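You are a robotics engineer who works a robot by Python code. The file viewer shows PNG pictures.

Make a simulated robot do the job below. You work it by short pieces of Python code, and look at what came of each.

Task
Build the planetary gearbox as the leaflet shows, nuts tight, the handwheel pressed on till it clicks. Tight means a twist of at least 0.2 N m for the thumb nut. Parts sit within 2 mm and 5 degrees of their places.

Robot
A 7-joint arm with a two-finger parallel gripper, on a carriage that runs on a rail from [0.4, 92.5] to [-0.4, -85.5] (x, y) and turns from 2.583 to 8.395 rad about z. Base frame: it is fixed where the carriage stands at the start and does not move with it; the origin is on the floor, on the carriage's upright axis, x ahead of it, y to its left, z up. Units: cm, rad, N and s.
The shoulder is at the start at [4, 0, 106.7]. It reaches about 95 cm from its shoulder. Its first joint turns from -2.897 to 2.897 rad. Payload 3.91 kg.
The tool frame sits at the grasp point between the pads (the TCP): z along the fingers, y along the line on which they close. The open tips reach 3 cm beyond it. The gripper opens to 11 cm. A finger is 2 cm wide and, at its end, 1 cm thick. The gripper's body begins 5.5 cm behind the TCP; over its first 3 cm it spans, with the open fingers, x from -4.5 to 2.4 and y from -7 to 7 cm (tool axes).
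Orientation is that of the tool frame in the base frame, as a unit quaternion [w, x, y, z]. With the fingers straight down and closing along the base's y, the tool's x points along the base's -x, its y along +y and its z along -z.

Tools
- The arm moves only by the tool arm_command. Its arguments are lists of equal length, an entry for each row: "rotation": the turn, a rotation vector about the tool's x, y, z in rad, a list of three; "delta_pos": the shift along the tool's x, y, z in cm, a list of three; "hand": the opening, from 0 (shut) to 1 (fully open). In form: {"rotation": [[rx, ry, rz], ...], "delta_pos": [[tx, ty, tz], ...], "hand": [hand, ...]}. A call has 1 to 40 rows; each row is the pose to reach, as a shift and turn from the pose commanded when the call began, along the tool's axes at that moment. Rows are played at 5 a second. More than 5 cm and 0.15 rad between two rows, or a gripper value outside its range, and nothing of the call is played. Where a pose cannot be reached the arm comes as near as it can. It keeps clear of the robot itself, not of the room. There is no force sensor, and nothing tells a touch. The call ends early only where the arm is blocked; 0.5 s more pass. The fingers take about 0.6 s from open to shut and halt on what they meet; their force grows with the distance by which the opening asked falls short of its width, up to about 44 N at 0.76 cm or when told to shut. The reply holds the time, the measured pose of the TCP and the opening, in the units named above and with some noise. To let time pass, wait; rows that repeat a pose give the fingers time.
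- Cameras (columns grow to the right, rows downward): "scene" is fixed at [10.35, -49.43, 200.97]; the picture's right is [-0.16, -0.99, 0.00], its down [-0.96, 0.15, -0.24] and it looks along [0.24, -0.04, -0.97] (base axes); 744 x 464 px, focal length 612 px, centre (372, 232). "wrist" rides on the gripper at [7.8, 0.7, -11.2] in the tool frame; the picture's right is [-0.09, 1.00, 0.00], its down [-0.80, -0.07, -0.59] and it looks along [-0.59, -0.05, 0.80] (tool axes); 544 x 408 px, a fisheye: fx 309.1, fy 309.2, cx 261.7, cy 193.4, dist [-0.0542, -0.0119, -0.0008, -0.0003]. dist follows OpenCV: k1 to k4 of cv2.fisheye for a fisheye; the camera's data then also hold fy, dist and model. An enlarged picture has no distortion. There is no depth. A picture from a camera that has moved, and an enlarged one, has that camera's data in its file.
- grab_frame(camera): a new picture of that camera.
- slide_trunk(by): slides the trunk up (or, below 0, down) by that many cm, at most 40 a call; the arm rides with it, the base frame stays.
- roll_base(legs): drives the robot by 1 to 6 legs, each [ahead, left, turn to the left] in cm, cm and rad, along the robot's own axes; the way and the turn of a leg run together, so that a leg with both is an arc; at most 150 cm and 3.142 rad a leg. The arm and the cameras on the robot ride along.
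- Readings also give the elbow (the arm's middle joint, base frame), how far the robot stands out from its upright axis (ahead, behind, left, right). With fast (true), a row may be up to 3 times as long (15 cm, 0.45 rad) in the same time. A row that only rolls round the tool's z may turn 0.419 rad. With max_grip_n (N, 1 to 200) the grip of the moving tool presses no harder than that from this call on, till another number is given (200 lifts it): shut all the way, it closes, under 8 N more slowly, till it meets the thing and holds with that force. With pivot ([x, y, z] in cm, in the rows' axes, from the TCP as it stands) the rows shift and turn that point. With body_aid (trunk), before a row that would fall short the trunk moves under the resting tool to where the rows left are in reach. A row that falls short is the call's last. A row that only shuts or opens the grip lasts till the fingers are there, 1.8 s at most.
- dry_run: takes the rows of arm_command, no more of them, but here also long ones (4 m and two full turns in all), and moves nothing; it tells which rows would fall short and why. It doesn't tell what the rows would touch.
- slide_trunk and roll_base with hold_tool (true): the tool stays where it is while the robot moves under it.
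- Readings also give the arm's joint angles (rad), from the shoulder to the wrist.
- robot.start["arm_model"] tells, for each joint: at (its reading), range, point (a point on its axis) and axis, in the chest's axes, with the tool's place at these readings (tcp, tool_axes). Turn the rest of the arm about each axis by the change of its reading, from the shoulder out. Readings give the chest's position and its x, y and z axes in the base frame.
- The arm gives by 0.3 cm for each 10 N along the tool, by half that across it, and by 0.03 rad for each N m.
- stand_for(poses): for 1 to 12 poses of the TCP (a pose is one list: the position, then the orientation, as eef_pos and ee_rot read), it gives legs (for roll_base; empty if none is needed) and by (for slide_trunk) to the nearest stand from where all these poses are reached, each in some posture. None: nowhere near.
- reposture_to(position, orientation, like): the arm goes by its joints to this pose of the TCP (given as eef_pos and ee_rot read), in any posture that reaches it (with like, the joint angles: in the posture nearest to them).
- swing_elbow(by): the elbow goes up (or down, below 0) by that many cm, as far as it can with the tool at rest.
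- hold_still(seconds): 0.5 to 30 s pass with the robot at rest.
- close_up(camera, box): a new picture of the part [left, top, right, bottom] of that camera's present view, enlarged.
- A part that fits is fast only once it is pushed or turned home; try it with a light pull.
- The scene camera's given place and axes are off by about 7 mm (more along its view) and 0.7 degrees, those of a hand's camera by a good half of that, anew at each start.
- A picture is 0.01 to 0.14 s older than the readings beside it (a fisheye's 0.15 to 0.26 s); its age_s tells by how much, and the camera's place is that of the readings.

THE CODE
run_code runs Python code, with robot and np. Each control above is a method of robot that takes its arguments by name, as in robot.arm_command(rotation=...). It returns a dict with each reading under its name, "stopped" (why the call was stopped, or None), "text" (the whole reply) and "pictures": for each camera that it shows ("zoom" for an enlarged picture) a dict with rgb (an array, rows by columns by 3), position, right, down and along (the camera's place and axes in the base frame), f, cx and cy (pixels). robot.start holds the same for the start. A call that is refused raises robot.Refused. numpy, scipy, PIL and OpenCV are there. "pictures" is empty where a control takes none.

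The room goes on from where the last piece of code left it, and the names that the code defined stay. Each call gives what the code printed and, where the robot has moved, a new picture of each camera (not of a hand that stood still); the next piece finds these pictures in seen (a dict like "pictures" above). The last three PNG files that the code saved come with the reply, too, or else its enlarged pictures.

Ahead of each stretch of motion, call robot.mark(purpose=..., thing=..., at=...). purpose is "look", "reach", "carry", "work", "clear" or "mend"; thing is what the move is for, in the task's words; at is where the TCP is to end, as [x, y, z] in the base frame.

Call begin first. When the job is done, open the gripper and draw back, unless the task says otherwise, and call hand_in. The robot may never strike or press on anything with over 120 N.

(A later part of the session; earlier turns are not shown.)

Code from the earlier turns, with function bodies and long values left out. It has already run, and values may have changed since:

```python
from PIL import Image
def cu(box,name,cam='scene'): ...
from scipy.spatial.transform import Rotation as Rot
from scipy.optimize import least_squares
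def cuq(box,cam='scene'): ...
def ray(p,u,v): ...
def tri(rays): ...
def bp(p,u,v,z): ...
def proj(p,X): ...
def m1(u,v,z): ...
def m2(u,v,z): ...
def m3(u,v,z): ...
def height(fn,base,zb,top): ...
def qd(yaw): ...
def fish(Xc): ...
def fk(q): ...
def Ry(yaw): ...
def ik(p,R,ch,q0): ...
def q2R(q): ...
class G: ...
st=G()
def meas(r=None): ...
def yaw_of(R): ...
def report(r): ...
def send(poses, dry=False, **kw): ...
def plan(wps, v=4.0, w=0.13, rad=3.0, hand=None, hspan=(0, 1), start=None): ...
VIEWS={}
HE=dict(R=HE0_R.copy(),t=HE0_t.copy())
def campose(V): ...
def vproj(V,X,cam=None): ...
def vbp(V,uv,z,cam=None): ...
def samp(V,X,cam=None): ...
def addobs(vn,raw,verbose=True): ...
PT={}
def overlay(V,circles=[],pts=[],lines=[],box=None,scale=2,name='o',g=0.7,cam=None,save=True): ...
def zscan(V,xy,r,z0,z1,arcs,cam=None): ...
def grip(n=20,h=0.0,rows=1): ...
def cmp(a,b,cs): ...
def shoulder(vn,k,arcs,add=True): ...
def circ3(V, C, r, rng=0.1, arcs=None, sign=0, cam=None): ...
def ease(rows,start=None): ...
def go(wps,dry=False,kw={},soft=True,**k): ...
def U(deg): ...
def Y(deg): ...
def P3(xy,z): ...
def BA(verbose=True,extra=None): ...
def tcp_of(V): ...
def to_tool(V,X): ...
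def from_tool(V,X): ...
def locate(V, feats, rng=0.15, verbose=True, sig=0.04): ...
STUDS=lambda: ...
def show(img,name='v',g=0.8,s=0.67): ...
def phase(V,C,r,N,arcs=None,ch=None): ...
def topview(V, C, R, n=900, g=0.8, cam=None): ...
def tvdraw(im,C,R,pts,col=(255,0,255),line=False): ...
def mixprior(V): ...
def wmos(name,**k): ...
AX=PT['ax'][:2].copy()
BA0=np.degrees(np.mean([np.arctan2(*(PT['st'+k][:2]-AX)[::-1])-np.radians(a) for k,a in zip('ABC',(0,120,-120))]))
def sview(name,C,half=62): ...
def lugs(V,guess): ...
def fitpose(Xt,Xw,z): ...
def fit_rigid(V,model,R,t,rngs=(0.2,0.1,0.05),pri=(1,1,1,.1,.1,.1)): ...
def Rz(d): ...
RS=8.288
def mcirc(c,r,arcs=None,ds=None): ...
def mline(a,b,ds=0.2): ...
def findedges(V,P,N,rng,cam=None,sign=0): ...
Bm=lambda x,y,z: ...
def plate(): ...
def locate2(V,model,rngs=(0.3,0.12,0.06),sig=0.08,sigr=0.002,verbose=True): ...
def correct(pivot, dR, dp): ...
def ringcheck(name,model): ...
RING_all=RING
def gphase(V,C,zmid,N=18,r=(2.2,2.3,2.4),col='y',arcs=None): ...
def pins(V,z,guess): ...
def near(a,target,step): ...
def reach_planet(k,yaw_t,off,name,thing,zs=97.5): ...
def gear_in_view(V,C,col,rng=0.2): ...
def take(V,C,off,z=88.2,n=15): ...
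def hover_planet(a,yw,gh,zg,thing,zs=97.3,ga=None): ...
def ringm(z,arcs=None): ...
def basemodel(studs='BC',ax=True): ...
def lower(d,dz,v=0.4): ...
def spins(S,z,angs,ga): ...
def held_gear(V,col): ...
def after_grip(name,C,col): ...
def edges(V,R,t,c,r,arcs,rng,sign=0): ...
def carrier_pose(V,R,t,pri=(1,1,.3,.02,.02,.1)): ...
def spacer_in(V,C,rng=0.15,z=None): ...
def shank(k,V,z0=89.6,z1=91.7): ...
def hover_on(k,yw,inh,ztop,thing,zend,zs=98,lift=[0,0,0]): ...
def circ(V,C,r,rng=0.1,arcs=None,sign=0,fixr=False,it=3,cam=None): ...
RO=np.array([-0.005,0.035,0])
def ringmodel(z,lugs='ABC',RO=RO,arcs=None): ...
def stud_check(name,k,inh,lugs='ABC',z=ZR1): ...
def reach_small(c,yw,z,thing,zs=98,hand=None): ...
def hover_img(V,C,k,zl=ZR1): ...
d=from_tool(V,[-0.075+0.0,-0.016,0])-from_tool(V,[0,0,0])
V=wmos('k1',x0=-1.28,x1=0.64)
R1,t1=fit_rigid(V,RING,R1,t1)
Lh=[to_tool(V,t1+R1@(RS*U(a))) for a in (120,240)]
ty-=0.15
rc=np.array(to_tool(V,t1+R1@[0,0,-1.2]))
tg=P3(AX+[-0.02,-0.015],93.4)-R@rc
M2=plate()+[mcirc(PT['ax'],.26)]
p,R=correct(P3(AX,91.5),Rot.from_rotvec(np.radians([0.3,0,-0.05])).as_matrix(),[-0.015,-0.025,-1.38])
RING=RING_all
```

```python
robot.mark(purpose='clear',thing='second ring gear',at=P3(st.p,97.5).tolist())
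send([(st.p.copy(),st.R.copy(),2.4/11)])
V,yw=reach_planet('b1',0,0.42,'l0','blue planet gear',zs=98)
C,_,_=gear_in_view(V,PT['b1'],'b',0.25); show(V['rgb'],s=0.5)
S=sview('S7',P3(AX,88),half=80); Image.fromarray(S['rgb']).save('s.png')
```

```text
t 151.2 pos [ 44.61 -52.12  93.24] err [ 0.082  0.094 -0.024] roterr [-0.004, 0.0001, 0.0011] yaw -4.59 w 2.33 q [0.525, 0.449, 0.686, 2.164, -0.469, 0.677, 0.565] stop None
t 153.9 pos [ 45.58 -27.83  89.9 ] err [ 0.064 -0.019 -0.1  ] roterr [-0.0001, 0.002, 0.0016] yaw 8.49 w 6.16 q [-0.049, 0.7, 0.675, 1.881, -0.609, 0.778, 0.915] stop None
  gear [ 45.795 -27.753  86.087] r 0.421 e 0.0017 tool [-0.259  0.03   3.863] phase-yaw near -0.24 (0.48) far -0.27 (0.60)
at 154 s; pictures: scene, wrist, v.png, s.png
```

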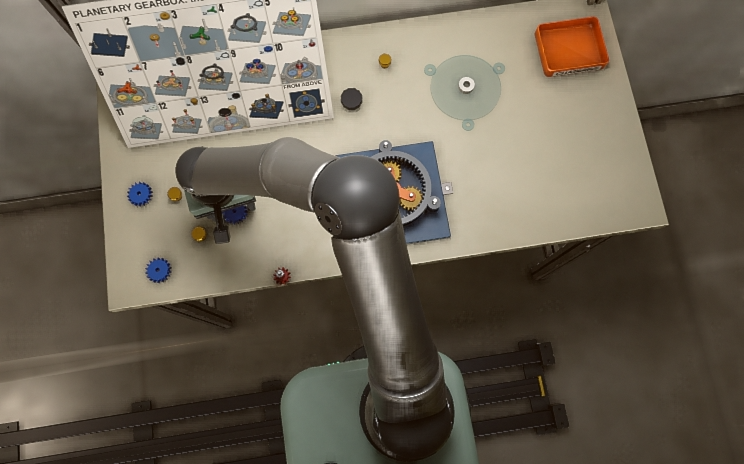

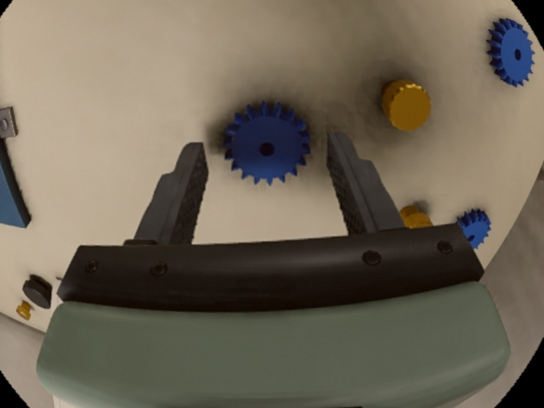

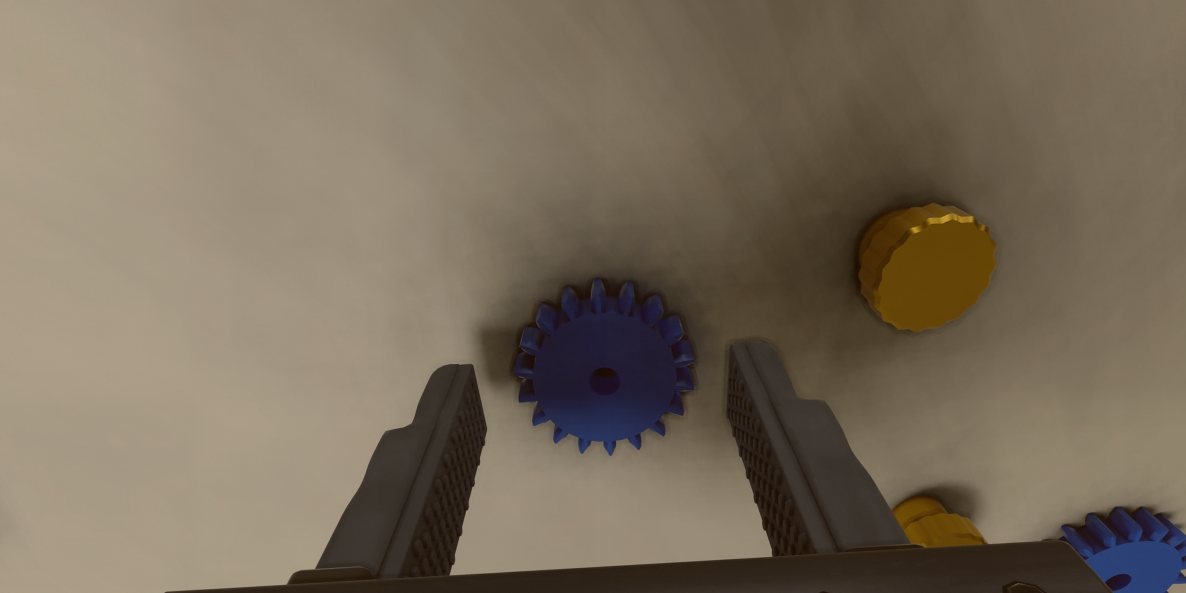

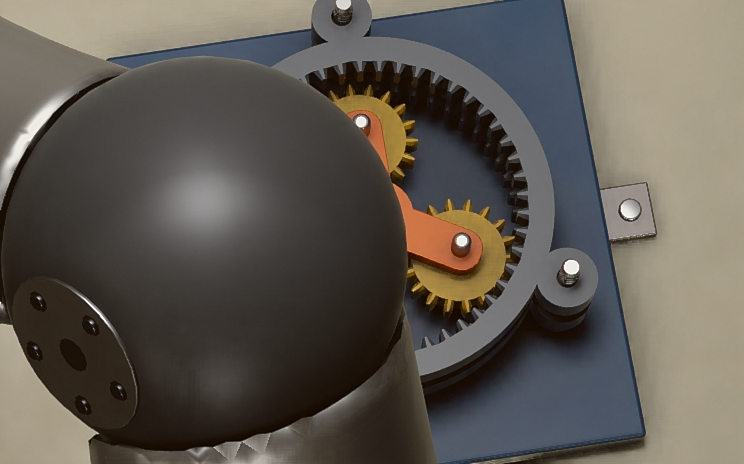

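```python
take(V,C,0.42)
gh=after_grip('l1',C,'b')
GA=-0.7; ZR2=91.46; ZP2=91.2
hover_planet(0,-0.6,gh,92.8,'blue planet gear',zs=97.5)
V=wmos('l2'); locate2(V,basemodel('BC'))
print('ring2',circ(V,P3(AX,ZR2),7.298,0.12,arcs=[(55,108),(252,305)])[:3], 'hub',circ(V,P3(AX,90.2),1.595,0.08,arcs=[(35,85),(155,205),(275,325)])[:3],AX)
for a in (120,240):
    C,r,e,_=circ(V,P3(AX,ZP2)+3.75*U(GA+a),.21,0.08); print(a,C-P3(AX,0)-3.75*U(GA+a),r,e)
C,C3=held_gear(V,'b'); off=C3-P3(AX,0)-3.75*U(GA); print('off',off)
def planet_img(V,C):
    overlay(V,[(PT['ax'],.26),(C,.42),(PT['stB'],.3),(PT['stC'],.3)]+[(P3(AX,ZP2)+3.75*U(GA+a),.23) for a in (0,120,240)],pts=[P3(AX,ZR2)+RO+6.05*U(BA0+3.75+7.5*i) for i in range(48)],box=[550,150,1900,1186],scale=0.85)
planet_img(V,C)
```

```text
t 155.1 pos [ 45.43 -27.58  88.17] err [ 0.082  0.225 -0.03 ] roterr [-0.0001, 0.002, 0.0016] yaw 8.49 w 6.16 q [-0.072, 0.726, 0.648, 1.888, -0.634, 0.742, 0.934] stop None
t 156.5 pos [ 45.43 -27.58  88.16] err [ 0.082  0.225 -0.04 ] roterr [-0.0001, 0.002, 0.0016] yaw 8.49 w 4.77 q [-0.072, 0.728, 0.648, 1.888, -0.634, 0.742, 0.934] stop None
  gear [ 45.915 -27.611  86.087] r 0.427 e 0.0017 tool [-0.535  0.003  2.093] phase-yaw near -0.25 (0.49) far -0.30 (0.61)
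  rim [-0.5    0.002  2.045] 0.004956817874604891
t 159.8 pos [ 47.3  -58.63  94.88] err [ 0.009  0.054 -0.023] roterr [-0.004, 0.002, 0.0005] yaw -0.57 w 4.77 q [0.681, 0.478, 0.705, 2.059, -0.452, 0.761, 0.316] stop None
 loc [(28, -0.46), (63, -0.01), (0, None), (53, -0.18), (25, 0.49), (52, 0.95), (57, 1.41)] 
  tcp [ 47.234 -58.656  94.848] tcp-cmd [-0.057  0.028 -0.055] rot-cmd [-0.0033, 0.0025, 0.0002]
ring2 (array([ 44.076, -58.616,  91.46 ]), np.float64(7.298029341319477), np.float64(0.0025407422062475307)) hub (array([ 44.046, -58.662,  90.2  ]), np.float64(1.5940653560366065), np.float64(0.002081840991870143)) [ 44.076 -58.641]
120 [-0.012 -0.014 91.2  ] 0.2187630171731682 0.0016376228613800003
240 [-0.013 -0.026 91.2  ] 0.21779898063718856 0.0017239286213012544
  gear [ 47.772 -58.665  92.744] r 0.426 e 0.0014 tool [-0.543  0.004  2.103] phase-yaw near -0.44 (0.47) far -0.15 (0.62)
  by rim [ 47.729 -58.664  92.806] 0.003309243050490629 [-0.5    0.003  2.041]
off [-0.096  0.022 92.806]
at 160 s; pictures: scene, wrist, o.png
```

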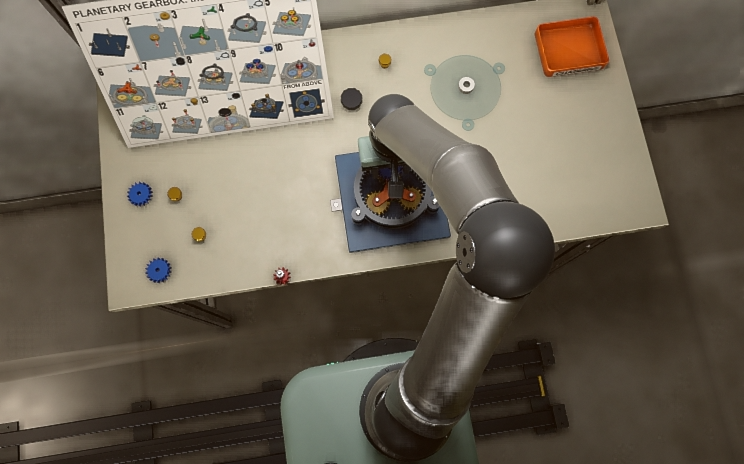

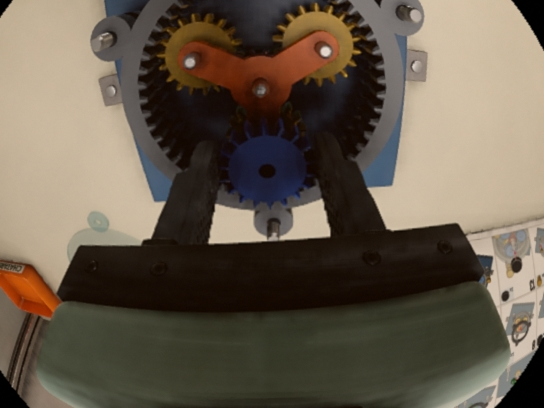

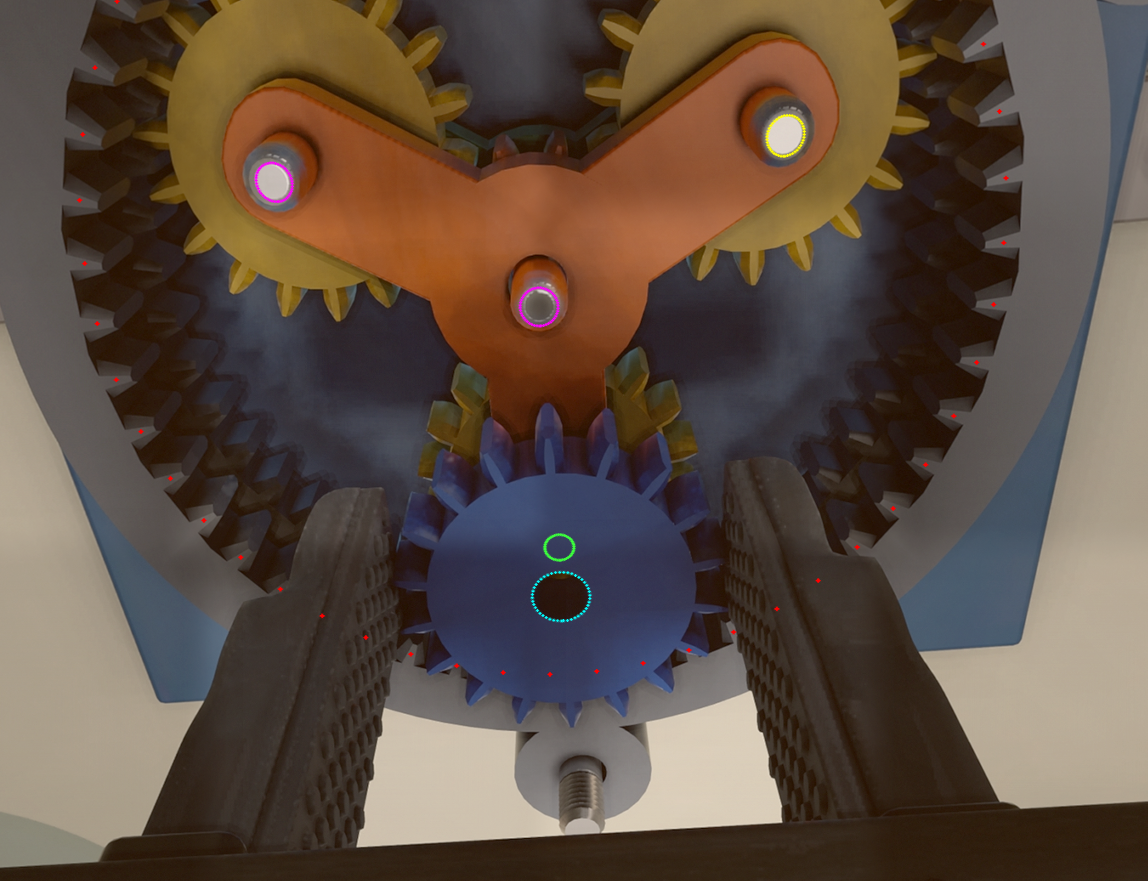

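```python
lower([0.04,-0.04],st.p[2]-93.31)
V=wmos('l3'); locate2(V,basemodel('BC'))
C,C3=held_gear(V,'b'); off=C3-P3(AX,0)-3.75*U(GA); print('off',off)
show(V['rgb'][450:,750:1650],s=0.9,g=0.65)
```

```text
t 161.3 pos [ 47.35 -58.74  93.38] err [ 0.019 -0.016  0.07 ] roterr [-0.004, 0.002, 0.0005] yaw -0.57 w 4.77 q [0.656, 0.506, 0.677, 2.065, -0.48, 0.73, 0.339] stop None
 loc [(36, -0.51), (50, 0.11), (0, None), (34, -0.15), (17, 0.39), (54, -0.53), (59, 0.39)] 
  tcp [ 47.295 -58.694  93.356] tcp-cmd [-0.035  0.031  0.046] rot-cmd [-0.003, 0.0019, 0.0017]
  gear [ 47.833 -58.701  91.252] r 0.425 e 0.0016 tool [-0.542  0.004  2.103] phase-yaw near -0.58 (0.19) far 0.00 (0.60)
  by rim [ 47.79  -58.701  91.321] 0.0031993757538442136 [-0.499  0.003  2.035]
off [-0.035 -0.014 91.321]
at 161 s; pictures: scene, wrist, v.png
```

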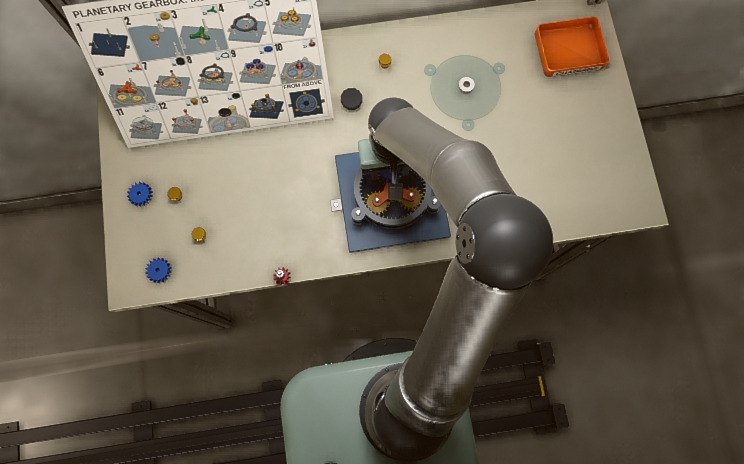

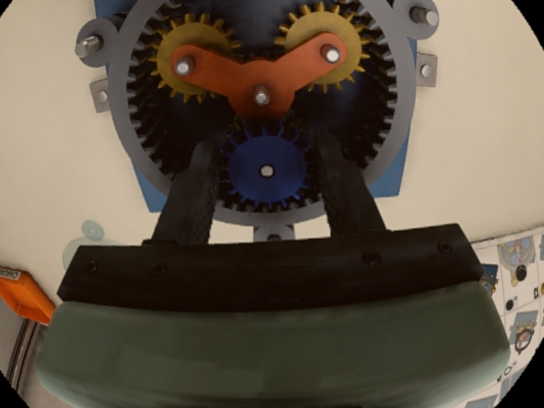

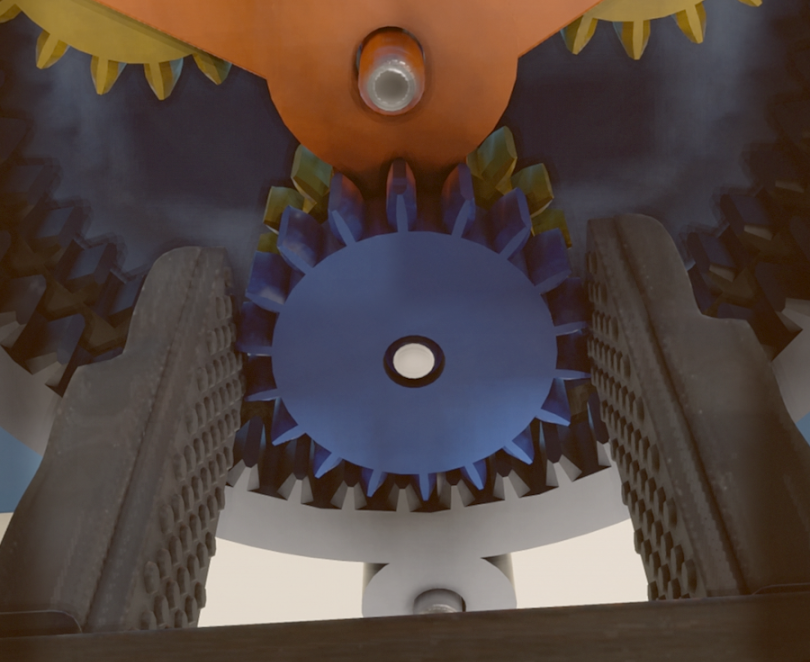

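```python
robot.mark(purpose='clear',thing='blue planet gear',at=P3(st.p,97.5).tolist())
send([(st.p.copy(),st.R.copy(),5.2/11)])
PT['b2']=PT['b2']+[-0.12,0,0]
V,yw=reach_planet('b2',-25,-0.42,'m0','blue planet gear',zs=98.3)
C,_,_=gear_in_view(V,PT['b2'],'b',0.25); show(V['rgb'],s=0.4)
S=sview('S8',P3(AX,88),half=80); Image.fromarray(S['rgb']).save('s.png'); spins(S,ZP2,(0,120,240),GA)
```

```text
t 161.9 pos [ 47.29 -58.57  93.23] err [-0.041  0.154 -0.08 ] roterr [-0.004, 0.002, 0.0005] yaw -0.57 w 5.19 q [0.656, 0.506, 0.677, 2.068, -0.482, 0.726, 0.339] stop None
t 166.1 pos [ 37.02 -12.16  89.9 ] err [ 0.064  0.005 -0.1  ] roterr [-0.0054, 0.0033, 0.0] yaw -25.54 w 6.19 q [-0.478, 0.756, 0.592, 1.721, -0.541, 0.84, 1.761] stop None
  gear [ 36.677 -11.978  86.087] r 0.424 e 0.0016 tool [0.359 0.045 3.863] phase-yaw near 0.57 (0.51) far -0.18 (0.62)
  pin 0 [ 0.019 -0.032 91.2  ] r 0.296 e 0.0034 ang -1.18
  pin 120 [-0.021 -0.023 91.2  ] r 0.252 e 0.0102 ang 119.75
  pin 240 [ 0.023  0.002 91.2  ] r 0.252 e 0.0082 ang -120.42
at 166 s; pictures: scene, wrist, v.png, s.png
```

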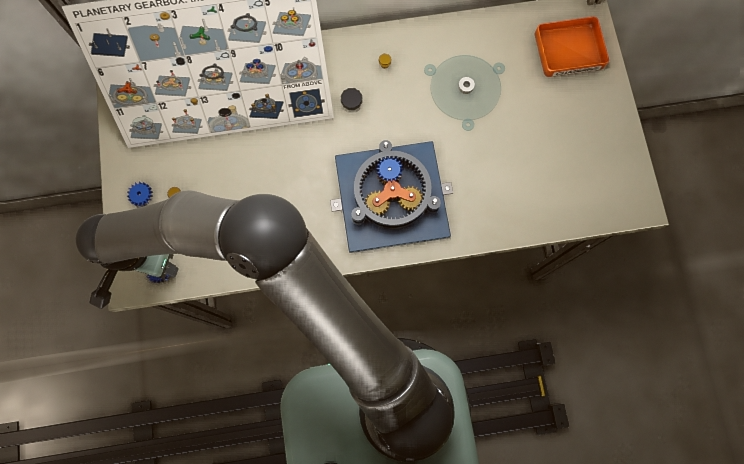

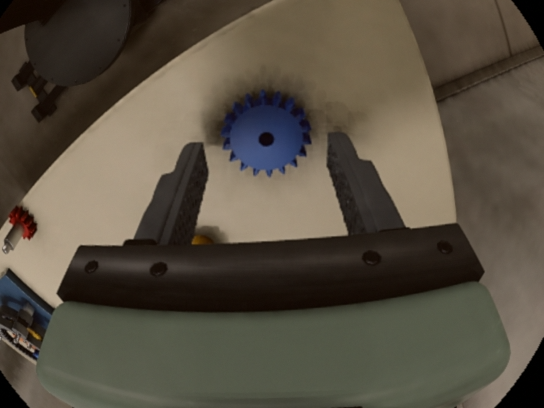

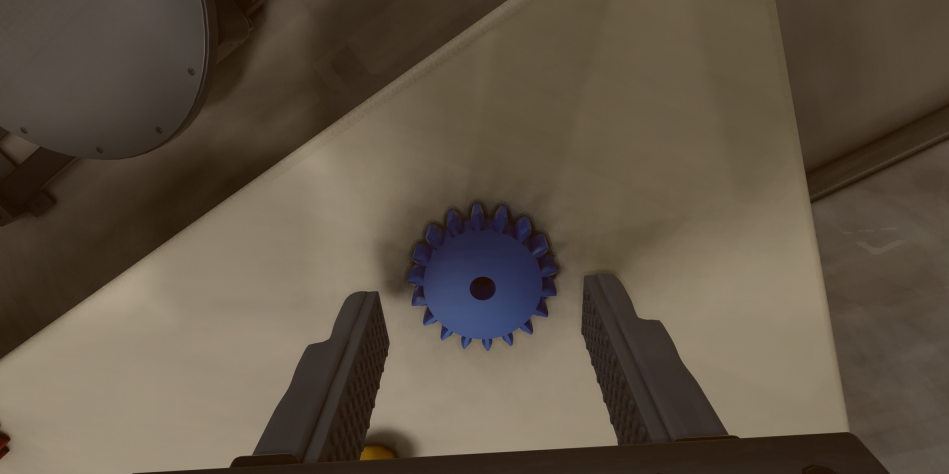

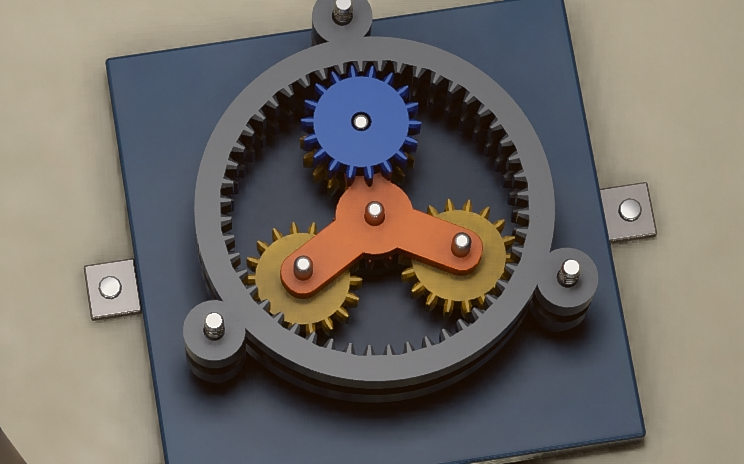

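```python
take(V,C,-0.44)
gh=after_grip('m1',C,'b')
hover_planet(120,-60.6,gh,92.8,'blue planet gear',zs=97.5)
V=wmos('m2'); locate2(V,basemodel('B')+ringmodel(ZR2,'B',RO=np.array([0,.028,0]),arcs=[(60,106),(134,180)]))
C,C3=held_gear(V,'b'); off=(C+C3)/2-P3(AX,0)-3.75*U(GA+120); print('off',off)
planet_img(V,C)
```

```text
t 167.2 pos [ 37.11 -12.18  88.25] err [ 0.068 -0.01   0.05 ] roterr [-0.003, 0.0048, 0.0] yaw -25.54 w 6.19 q [-0.494, 0.785, 0.569, 1.724, -0.557, 0.806, 1.772] stop None
t 168.6 pos [ 37.11 -12.18  88.24] err [ 0.068 -0.01   0.04 ] roterr [-0.0054, 0.0033, 0.0] yaw -25.54 w 4.79 q [-0.494, 0.785, 0.569, 1.724, -0.557, 0.805, 1.772] stop None
  gear [ 36.711 -12.014  86.087] r 0.431 e 0.0015 tool [ 0.399 -0.006  2.133] phase-yaw near 0.74 (0.52) far -0.24 (0.62)
  rim [ 0.462 -0.001  2.022] 0.003810674179639109
t 172.4 pos [ 42.56 -55.8   94.97] err [ 0.119 -0.085  0.047] roterr [-0.0045, 0.0003, 0.0043] yaw -60.36 w 4.78 q [0.426, 0.314, 0.445, 2.218, -0.229, 0.649, 1.236] stop None
 loc [(40, -0.05), (76, -0.43), (88, 0.18), (24, -0.26), (43, 1.43), (43, 1.41), (57, -2.26), (53, 0.29)] 
  tcp [ 42.522 -55.821  94.976] tcp-cmd [ 0.08  -0.105  0.053] rot-cmd [0.0083, 0.0042, 0.0052]
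  gear [ 42.311 -55.45   92.856] r 0.429 e 0.0016 tool [0.406 0.    2.123] phase-yaw near -1.12 (0.56) far 0.31 (0.58)
  by rim [ 42.294 -55.414  92.924] 0.0034121078255969772 [0.446 0.003 2.055]
off [ 0.063 -0.062 92.89 ]
at 172 s; pictures: scene, wrist, o.png
```

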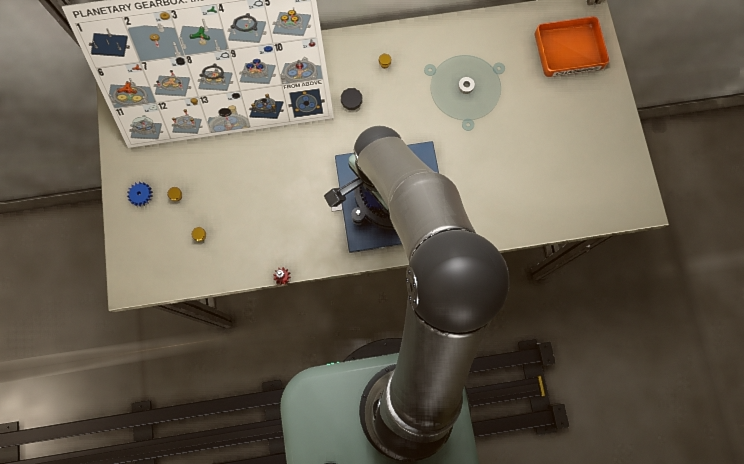

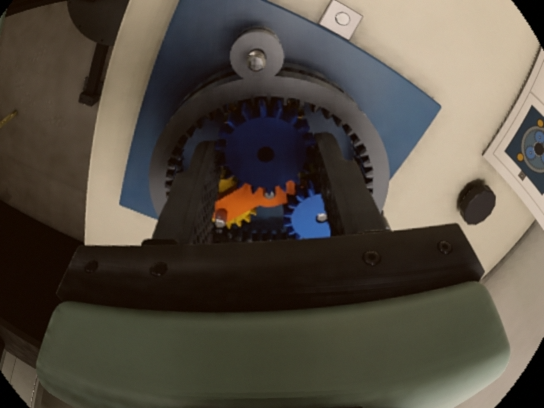

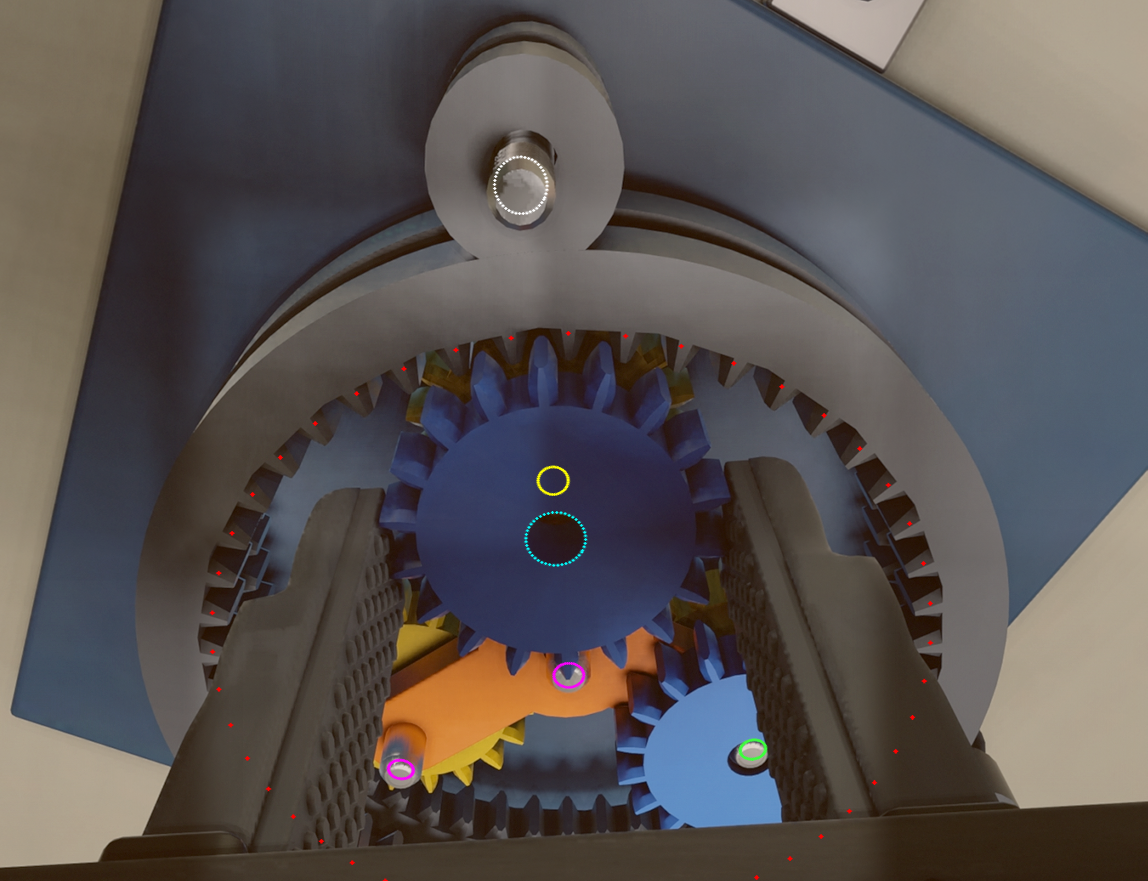

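```python
def locate2(V,model,rngs=(0.3,0.15,0.08,0.05),sig=0.08,sigr=0.002,verbose=True):
    def cam(x):
        R=Rot.from_rotvec(x[3:]).as_matrix()@V['R']; return V['p']+x[:3]+R@HE['t'],R@HE['R']
    best=None
    for x0 in [np.zeros(3),[0,0,.12],[0,0,-.12],[.1,0,0],[-.1,0,0],[0,.1,0],[0,-.1,0]]:
        x=np.r_[x0,0,0,0.]
        for it,rng in enumerate(rngs if not np.any(x0) else rngs[1:]):
            E=[findedges(V,m[0],m[1],rng,cam(x),sign=m[2] if len(m)>2 else 0) for m in model]
            def f(x,parts=False):
                c=cam(x); es=[((vproj(V,m[0],c)-uv)*nn).sum(1) for m,(uv,nn,w,off) in zip(model,E)]
                if parts: return es
                return np.concatenate([e*w/max(1,(w.sum()/12)**.5)/0.7 for e,(uv,nn,w,off) in zip(es,E)]+[x[:3]/sig,x[3:]/sigr])
            x=least_squares(f,x,loss='cauchy',f_scale=1.0,x_scale=[1,1,1,.03,.03,.03]).x
        es=f(x,True); sc=sum((w*np.exp(-(e/1.0)**2)).sum()/len(w)**.5 for e,(uv,nn,w,off) in zip(es,E))
        if best is None or sc>best[0]: best=(sc,x,[(int((w>.5).sum()),round(float(np.median(abs(e[w>.5]))),1) if (w>.5).any() else None) for e,(uv,nn,w,off) in zip(es,E)])
    V['cam']=cam(best[1]); p,R=tcp_of(V)
    if verbose: print(' loc %.1f'%best[0],best[2],'\n  tcp',p,'tcp-cmd',p-V['pc'],'rot-cmd',Rot.from_matrix(R@V['Rc'].T).as_rotvec().round(4).tolist())
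RO2=np.array([0,.028,0])
locate2(V,basemodel('B',ax=False)+ringmodel(ZR2,'B',RO=RO2,arcs=[(40,106),(134,200)]))
C,C3=held_gear(V,'b'); off=(C+C3)/2-P3(AX,0)-3.75*U(GA+120); print('off',off)
planet_img(V,C)
```

```text
loc 32.6 [(40, 0.3), (65, 0.3), (88, 0.3), (6, 0.5), (60, 0.7), (184, 1.1), (54, 0.4)] 
  tcp [ 42.459 -55.69   94.949] tcp-cmd [0.017 0.025 0.026] rot-cmd [-0.0054, -0.0022, 0.0051]
  gear [ 42.262 -55.349  92.824] r 0.431 e 0.0016 tool [0.406 0.    2.123] phase-yaw near -1.11 (0.56) far 0.33 (0.58)
  by rim [ 42.232 -55.284  92.95 ] 0.0038171562446054482 [0.476 0.006 1.997]
off [ 0.007  0.054 92.887]
at 172 s; pictures: o.png
```

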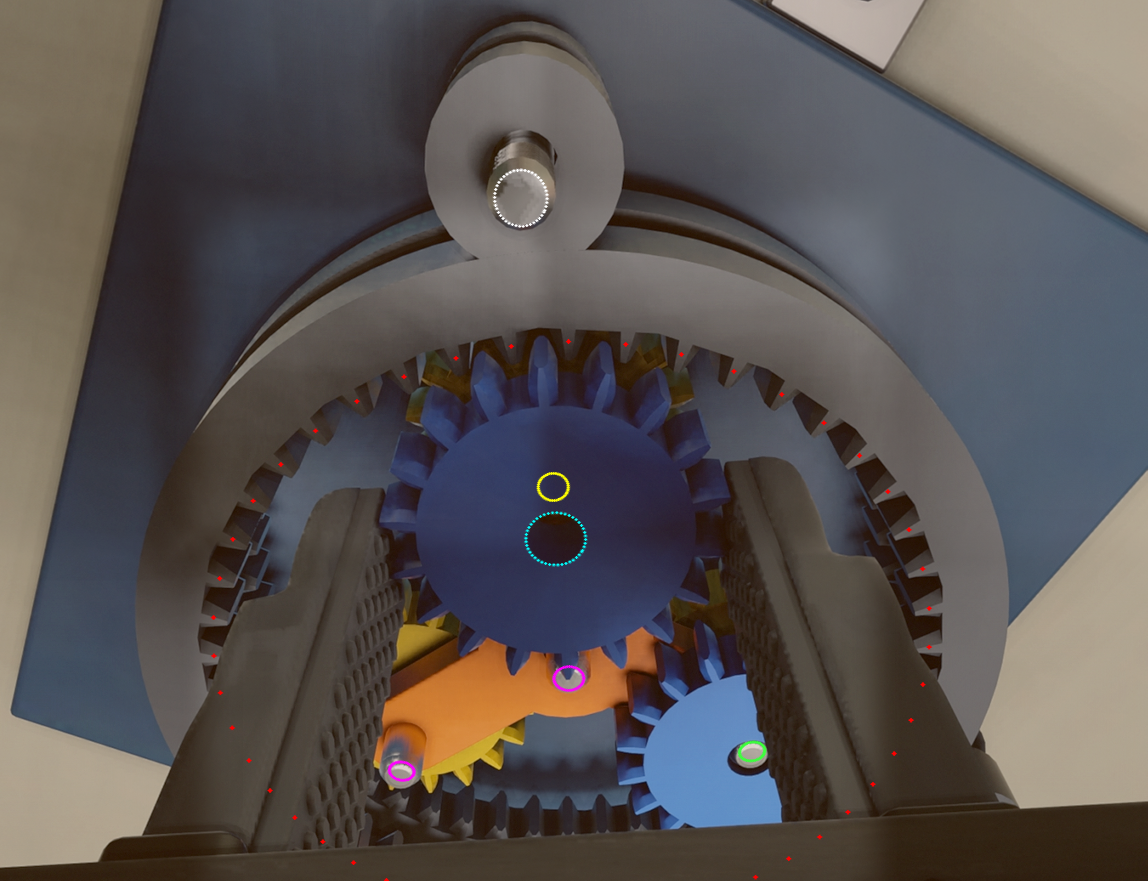

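```python
lower([-0.015,-0.055],st.p[2]-93.33)
V=wmos('m3'); locate2(V,basemodel('B',ax=False)+ringmodel(ZR2,'B',RO=RO2,arcs=[(40,106),(134,200)]))
C,C3=held_gear(V,'b'); off=(C+C3)/2-P3(AX,0)-3.75*U(GA+120); print('off',off)
show(V['rgb'][450:,750:1650],s=0.8,g=0.65)
```

```text
t 173.9 pos [ 42.49 -55.88  93.37] err [ 0.064 -0.11   0.04 ] roterr [-0.0055, -0.0014, 0.0043] yaw -60.36 w 4.78 q [0.408, 0.347, 0.424, 2.232, -0.257, 0.606, 1.26] stop None
 loc 26.0 [(40, 0.3), (62, 0.3), (88, 0.3), (2, 0.3), (60, 1.2), (178, 1.1), (55, 1.4)] 
  tcp [ 42.405 -55.767  93.385] tcp-cmd [-0.021  0.004  0.055] rot-cmd [-0.0073, -0.0017, 0.0046]
  gear [ 42.208 -55.427  91.259] r 0.429 e 0.0017 tool [0.408 0.001 2.123] phase-yaw near 0.58 (0.04) far 0.28 (0.59)
  by rim [ 42.176 -55.359  91.399] 0.00469931574279614 [0.482 0.007 1.983]
off [-0.048 -0.022 91.329]
at 174 s; pictures: scene, wrist, v.png
```

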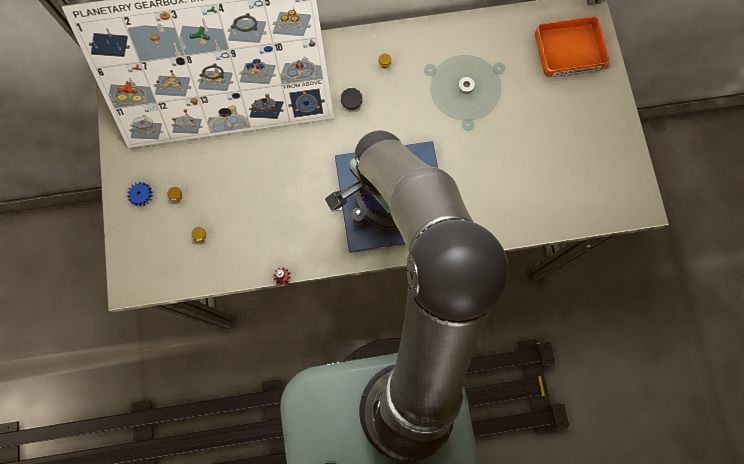

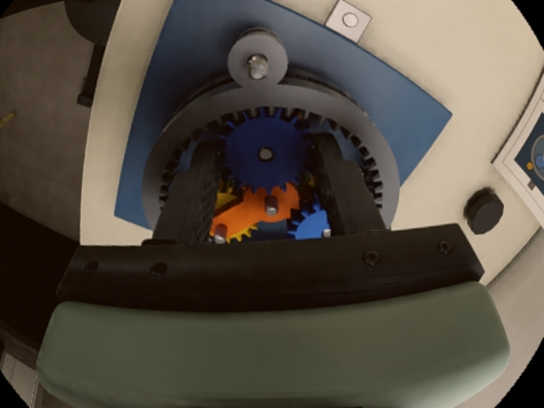

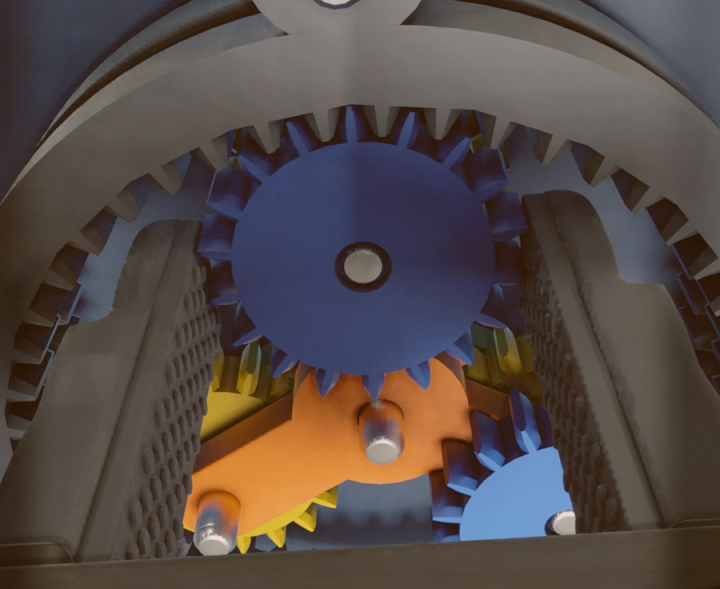

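```python
robot.mark(purpose='clear',thing='blue planet gear',at=P3(st.p,97.5).tolist())
send([(st.p.copy(),st.R.copy(),5.2/11)])
c=circ(VIEWS['j0'],PT['b3'],.42,0.25)[0]; print(c,PT['b3']); PT['b3']=(c+PT['b3'])/2
V,yw=reach_planet('b3',15,-0.42,'n0','blue planet gear',zs=98.3)
C,_,_=gear_in_view(V,PT['b3'],'b',0.25); show(V['rgb'],s=0.4)
S=sview('S9',P3(AX,88),half=80); Image.fromarray(S['rgb']).save('s.png'); spins(S,ZP2,(0,120,240),GA)
```

```text
t 174.5 pos [ 42.48 -55.73  93.2 ] err [ 0.054  0.04  -0.13 ] roterr [0.0035, -0.002, 0.006] yaw -60.26 w 5.16 q [0.417, 0.349, 0.428, 2.232, -0.248, 0.6, 1.248] stop None
[52.517 -9.498 86.087] [52.56  -9.587 86.087]
t 178.5 pos [52.94 -9.5  89.94] err [-0.007 -0.057 -0.06 ] roterr [-0.0017, -0.0022, 0.005] yaw 14.01 w 6.16 q [-0.412, 1.073, 0.67, 1.122, -0.646, 1.145, 0.831] stop None
  gear [52.489 -9.481 86.087] r 0.422 e 0.0017 tool [0.446 0.103 3.882] phase-yaw near -0.39 (0.54) far -0.54 (0.52)
  pin 0 [-0.015  0.018 91.2  ] r 0.264 e 0.0115 ang -0.43
  pin 120 [-0.023 -0.035 91.2  ] r 0.293 e 0.0071 ang 119.87
  pin 240 [ 0.053 -0.004 91.2  ] r 0.253 e 0.0082 ang -119.96
at 178 s; pictures: scene, wrist, v.png, s.png
```

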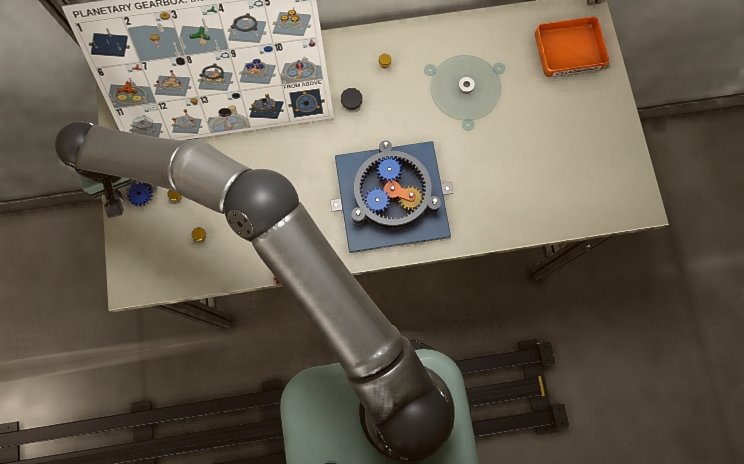

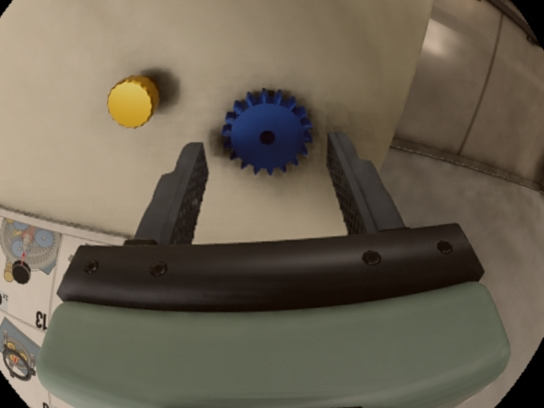

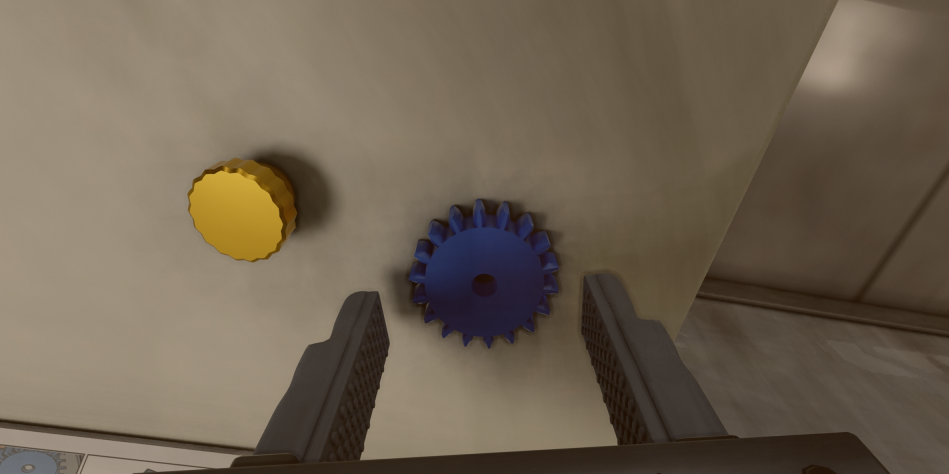

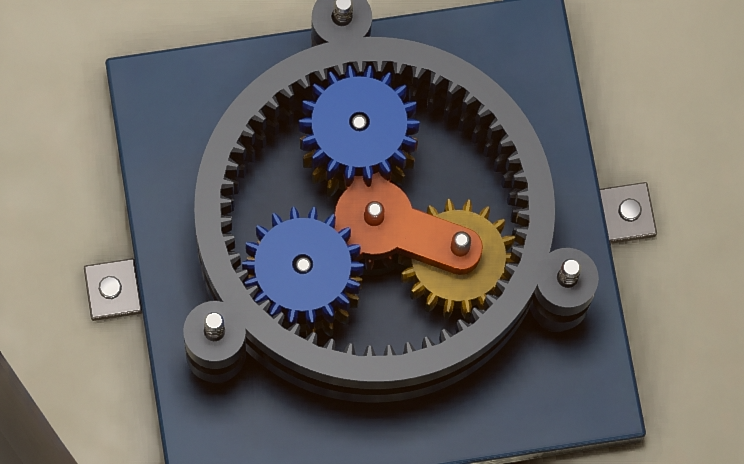

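```python
take(V,C,-0.44)
gh=after_grip('n1',C,'b')
hover_planet(240,59.5,gh,92.8,'blue planet gear',zs=97.5)
MC=lambda:basemodel('C',ax=False)+ringmodel(ZR2,'C',RO=RO2,arcs=[(160,226),(254,320)])
V=wmos('n2'); locate2(V,MC())
C,C3=held_gear(V,'b'); off=(C+C3)/2-P3(AX,0)-3.75*U(GA+240); print('off',off)
planet_img(V,C)
```

```text
t 179.5 pos [52.9  -9.35 88.12] err [-0.02  -0.003 -0.08 ] roterr [-0.0015, -0.0042, 0.005] yaw 14.01 w 6.16 q [-0.419, 1.096, 0.656, 1.124, -0.651, 1.117, 0.838] stop None
t 180.9 pos [52.93 -9.32 88.11] err [ 0.01   0.027 -0.09 ] roterr [0.0005, -0.004, 0.005] yaw 14.01 w 4.79 q [-0.421, 1.096, 0.656, 1.122, -0.651, 1.117, 0.836] stop None
  gear [52.511 -9.432 86.087] r 0.410 e 0.0062 tool [0.429 0.004 2.067] phase-yaw near -0.36 (0.54) far -0.68 (0.48)
  rim [0.429 0.004 2.025] 0.0036102166045065233
t 185.1 pos [ 42.39 -61.41  94.8 ] err [ 0.007  0.088 -0.09 ] roterr [-0.001, 0.0017, 0.0016] yaw 59.59 w 4.78 q [1.061, 0.511, 1.045, 2.204, -0.649, 0.778, -0.618] stop None
 loc 37.2 [(39, 0.2), (26, 0.2), (82, 0.3), (75, 0.6), (60, 0.3), (200, 0.4), (54, 1.1)] 
  tcp [ 42.334 -61.378  94.934] tcp-cmd [-0.049  0.12   0.044] rot-cmd [-0.0028, 0.0071, -0.0008]
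  gear [ 42.117 -61.719  92.847] r 0.427 e 0.0015 tool [0.391 0.003 2.09 ] phase-yaw near 0.46 (0.50) far -0.42 (0.59)
  by rim [ 42.105 -61.737  92.878] 0.003673127772769595 [0.414 0.005 2.059]
off [-0.05   0.137 92.862]
at 185 s; pictures: scene, wrist, o.png
```

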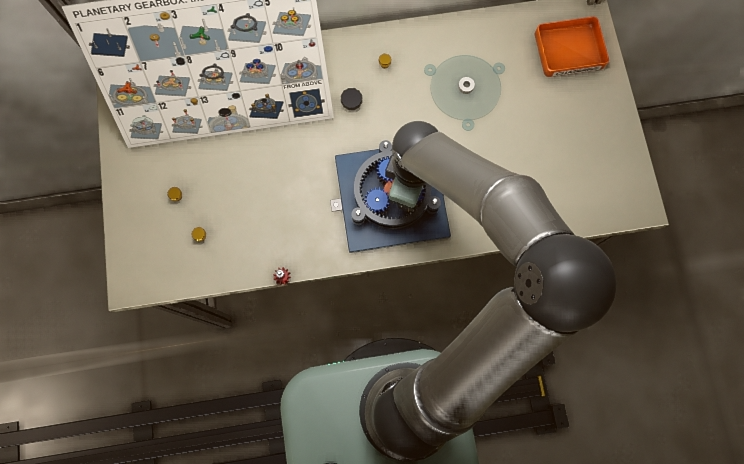

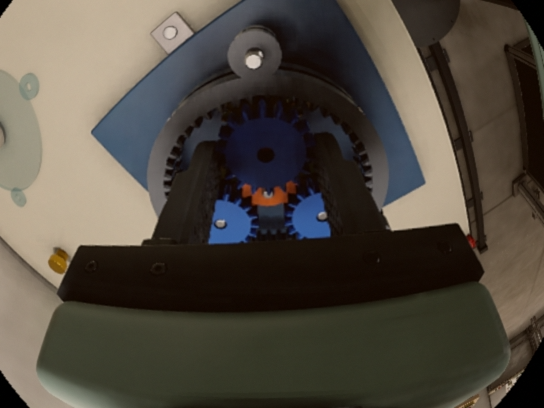

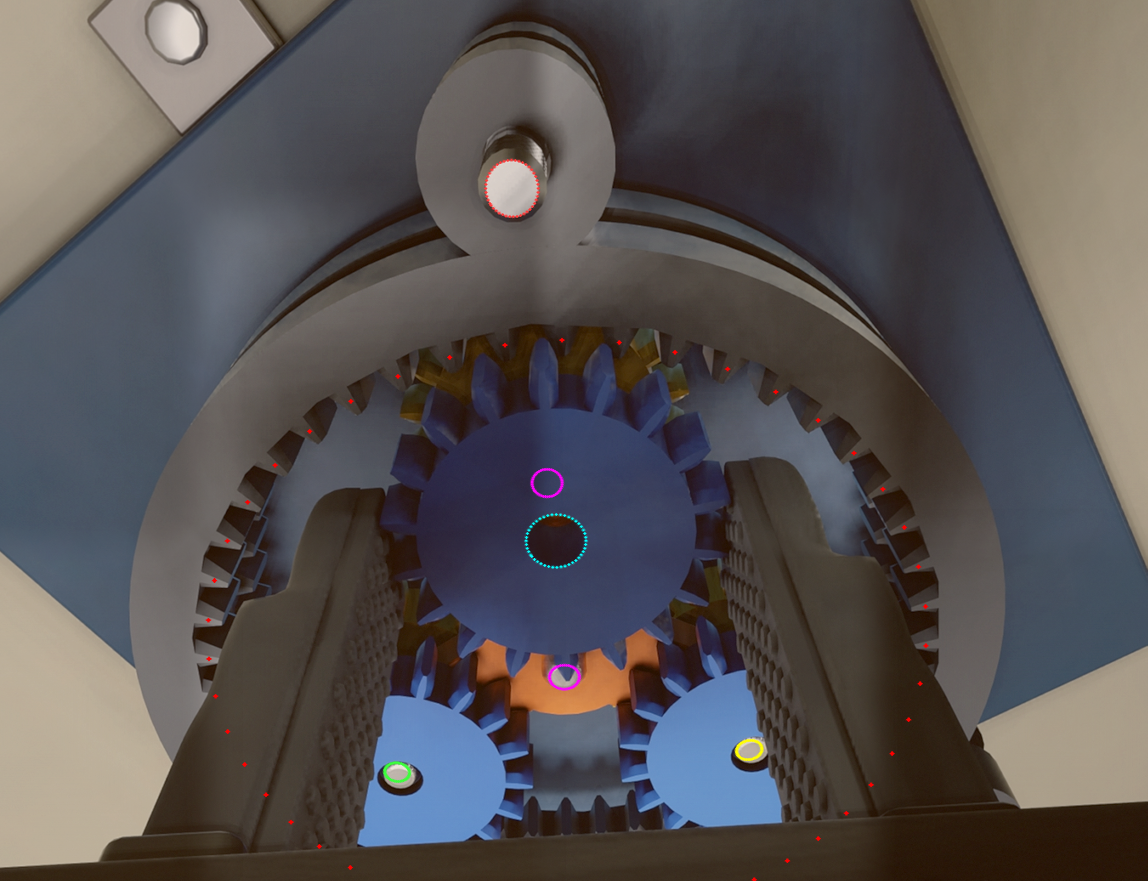

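```python
lower([0.07,-0.14],st.p[2]-93.31)
V=wmos('n3'); locate2(V,MC())
C,C3=held_gear(V,'b'); off=(C+C3)/2-P3(AX,0)-3.75*U(GA+240); print('off',off)
show(V['rgb'][450:,750:1650],s=0.8,g=0.65)
S0=VIEWS['S0']
rc=vbp(S0,[1111+580,955+700],85.6)[0]; print(rc)
ims=[]
for vn in ['S0','e0','a0']:
    W=VIEWS[vn]; uv=vproj(W,P3(rc,87.3))[0].astype(int); h=210 if vn=='e0' else 105
    im=overlay(W,[(P3(PT['red'],89.5),.25)],box=[uv[0]-h,uv[1]-h,uv[0]+h,uv[1]+h],scale=630/2/h,save=False); z=np.zeros((630,630,3),np.uint8); z[:im.shape[0],:im.shape[1]]=im; ims.append(z)
Image.fromarray(np.hstack(ims)).save('g3.png'); print(PT['red'])
```

```text
t 186.7 pos [ 42.38 -61.54  93.38] err [-0.073  0.098  0.07 ] roterr [0.0017, 0.001, 0.0016] yaw 59.59 w 4.78 q [1.026, 0.539, 1.002, 2.208, -0.688, 0.749, -0.592] stop None
 loc 26.0 [(36, 0.2), (22, 0.2), (83, 0.5), (74, 1.0), (58, 0.7), (200, 0.7), (49, 3.3)] 
  tcp [ 42.44  -61.556  93.37 ] tcp-cmd [-0.013  0.082  0.06 ] rot-cmd [-0.0038, 0.0064, -0.0001]
  gear [ 42.225 -61.902  91.283] r 0.426 e 0.0016 tool [0.393 0.003 2.09 ] phase-yaw near 2.88 (0.01) far -0.42 (0.58)
  by rim [ 42.213 -61.917  91.32 ] 0.0033199037553983783 [0.413 0.005 2.054]
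off [ 0.058 -0.044 91.301]
[ 31.815 -35.209  85.6  ]
[ 31.734 -35.275  89.515]
at 187 s; pictures: scene, wrist, v.png, g3.png
```

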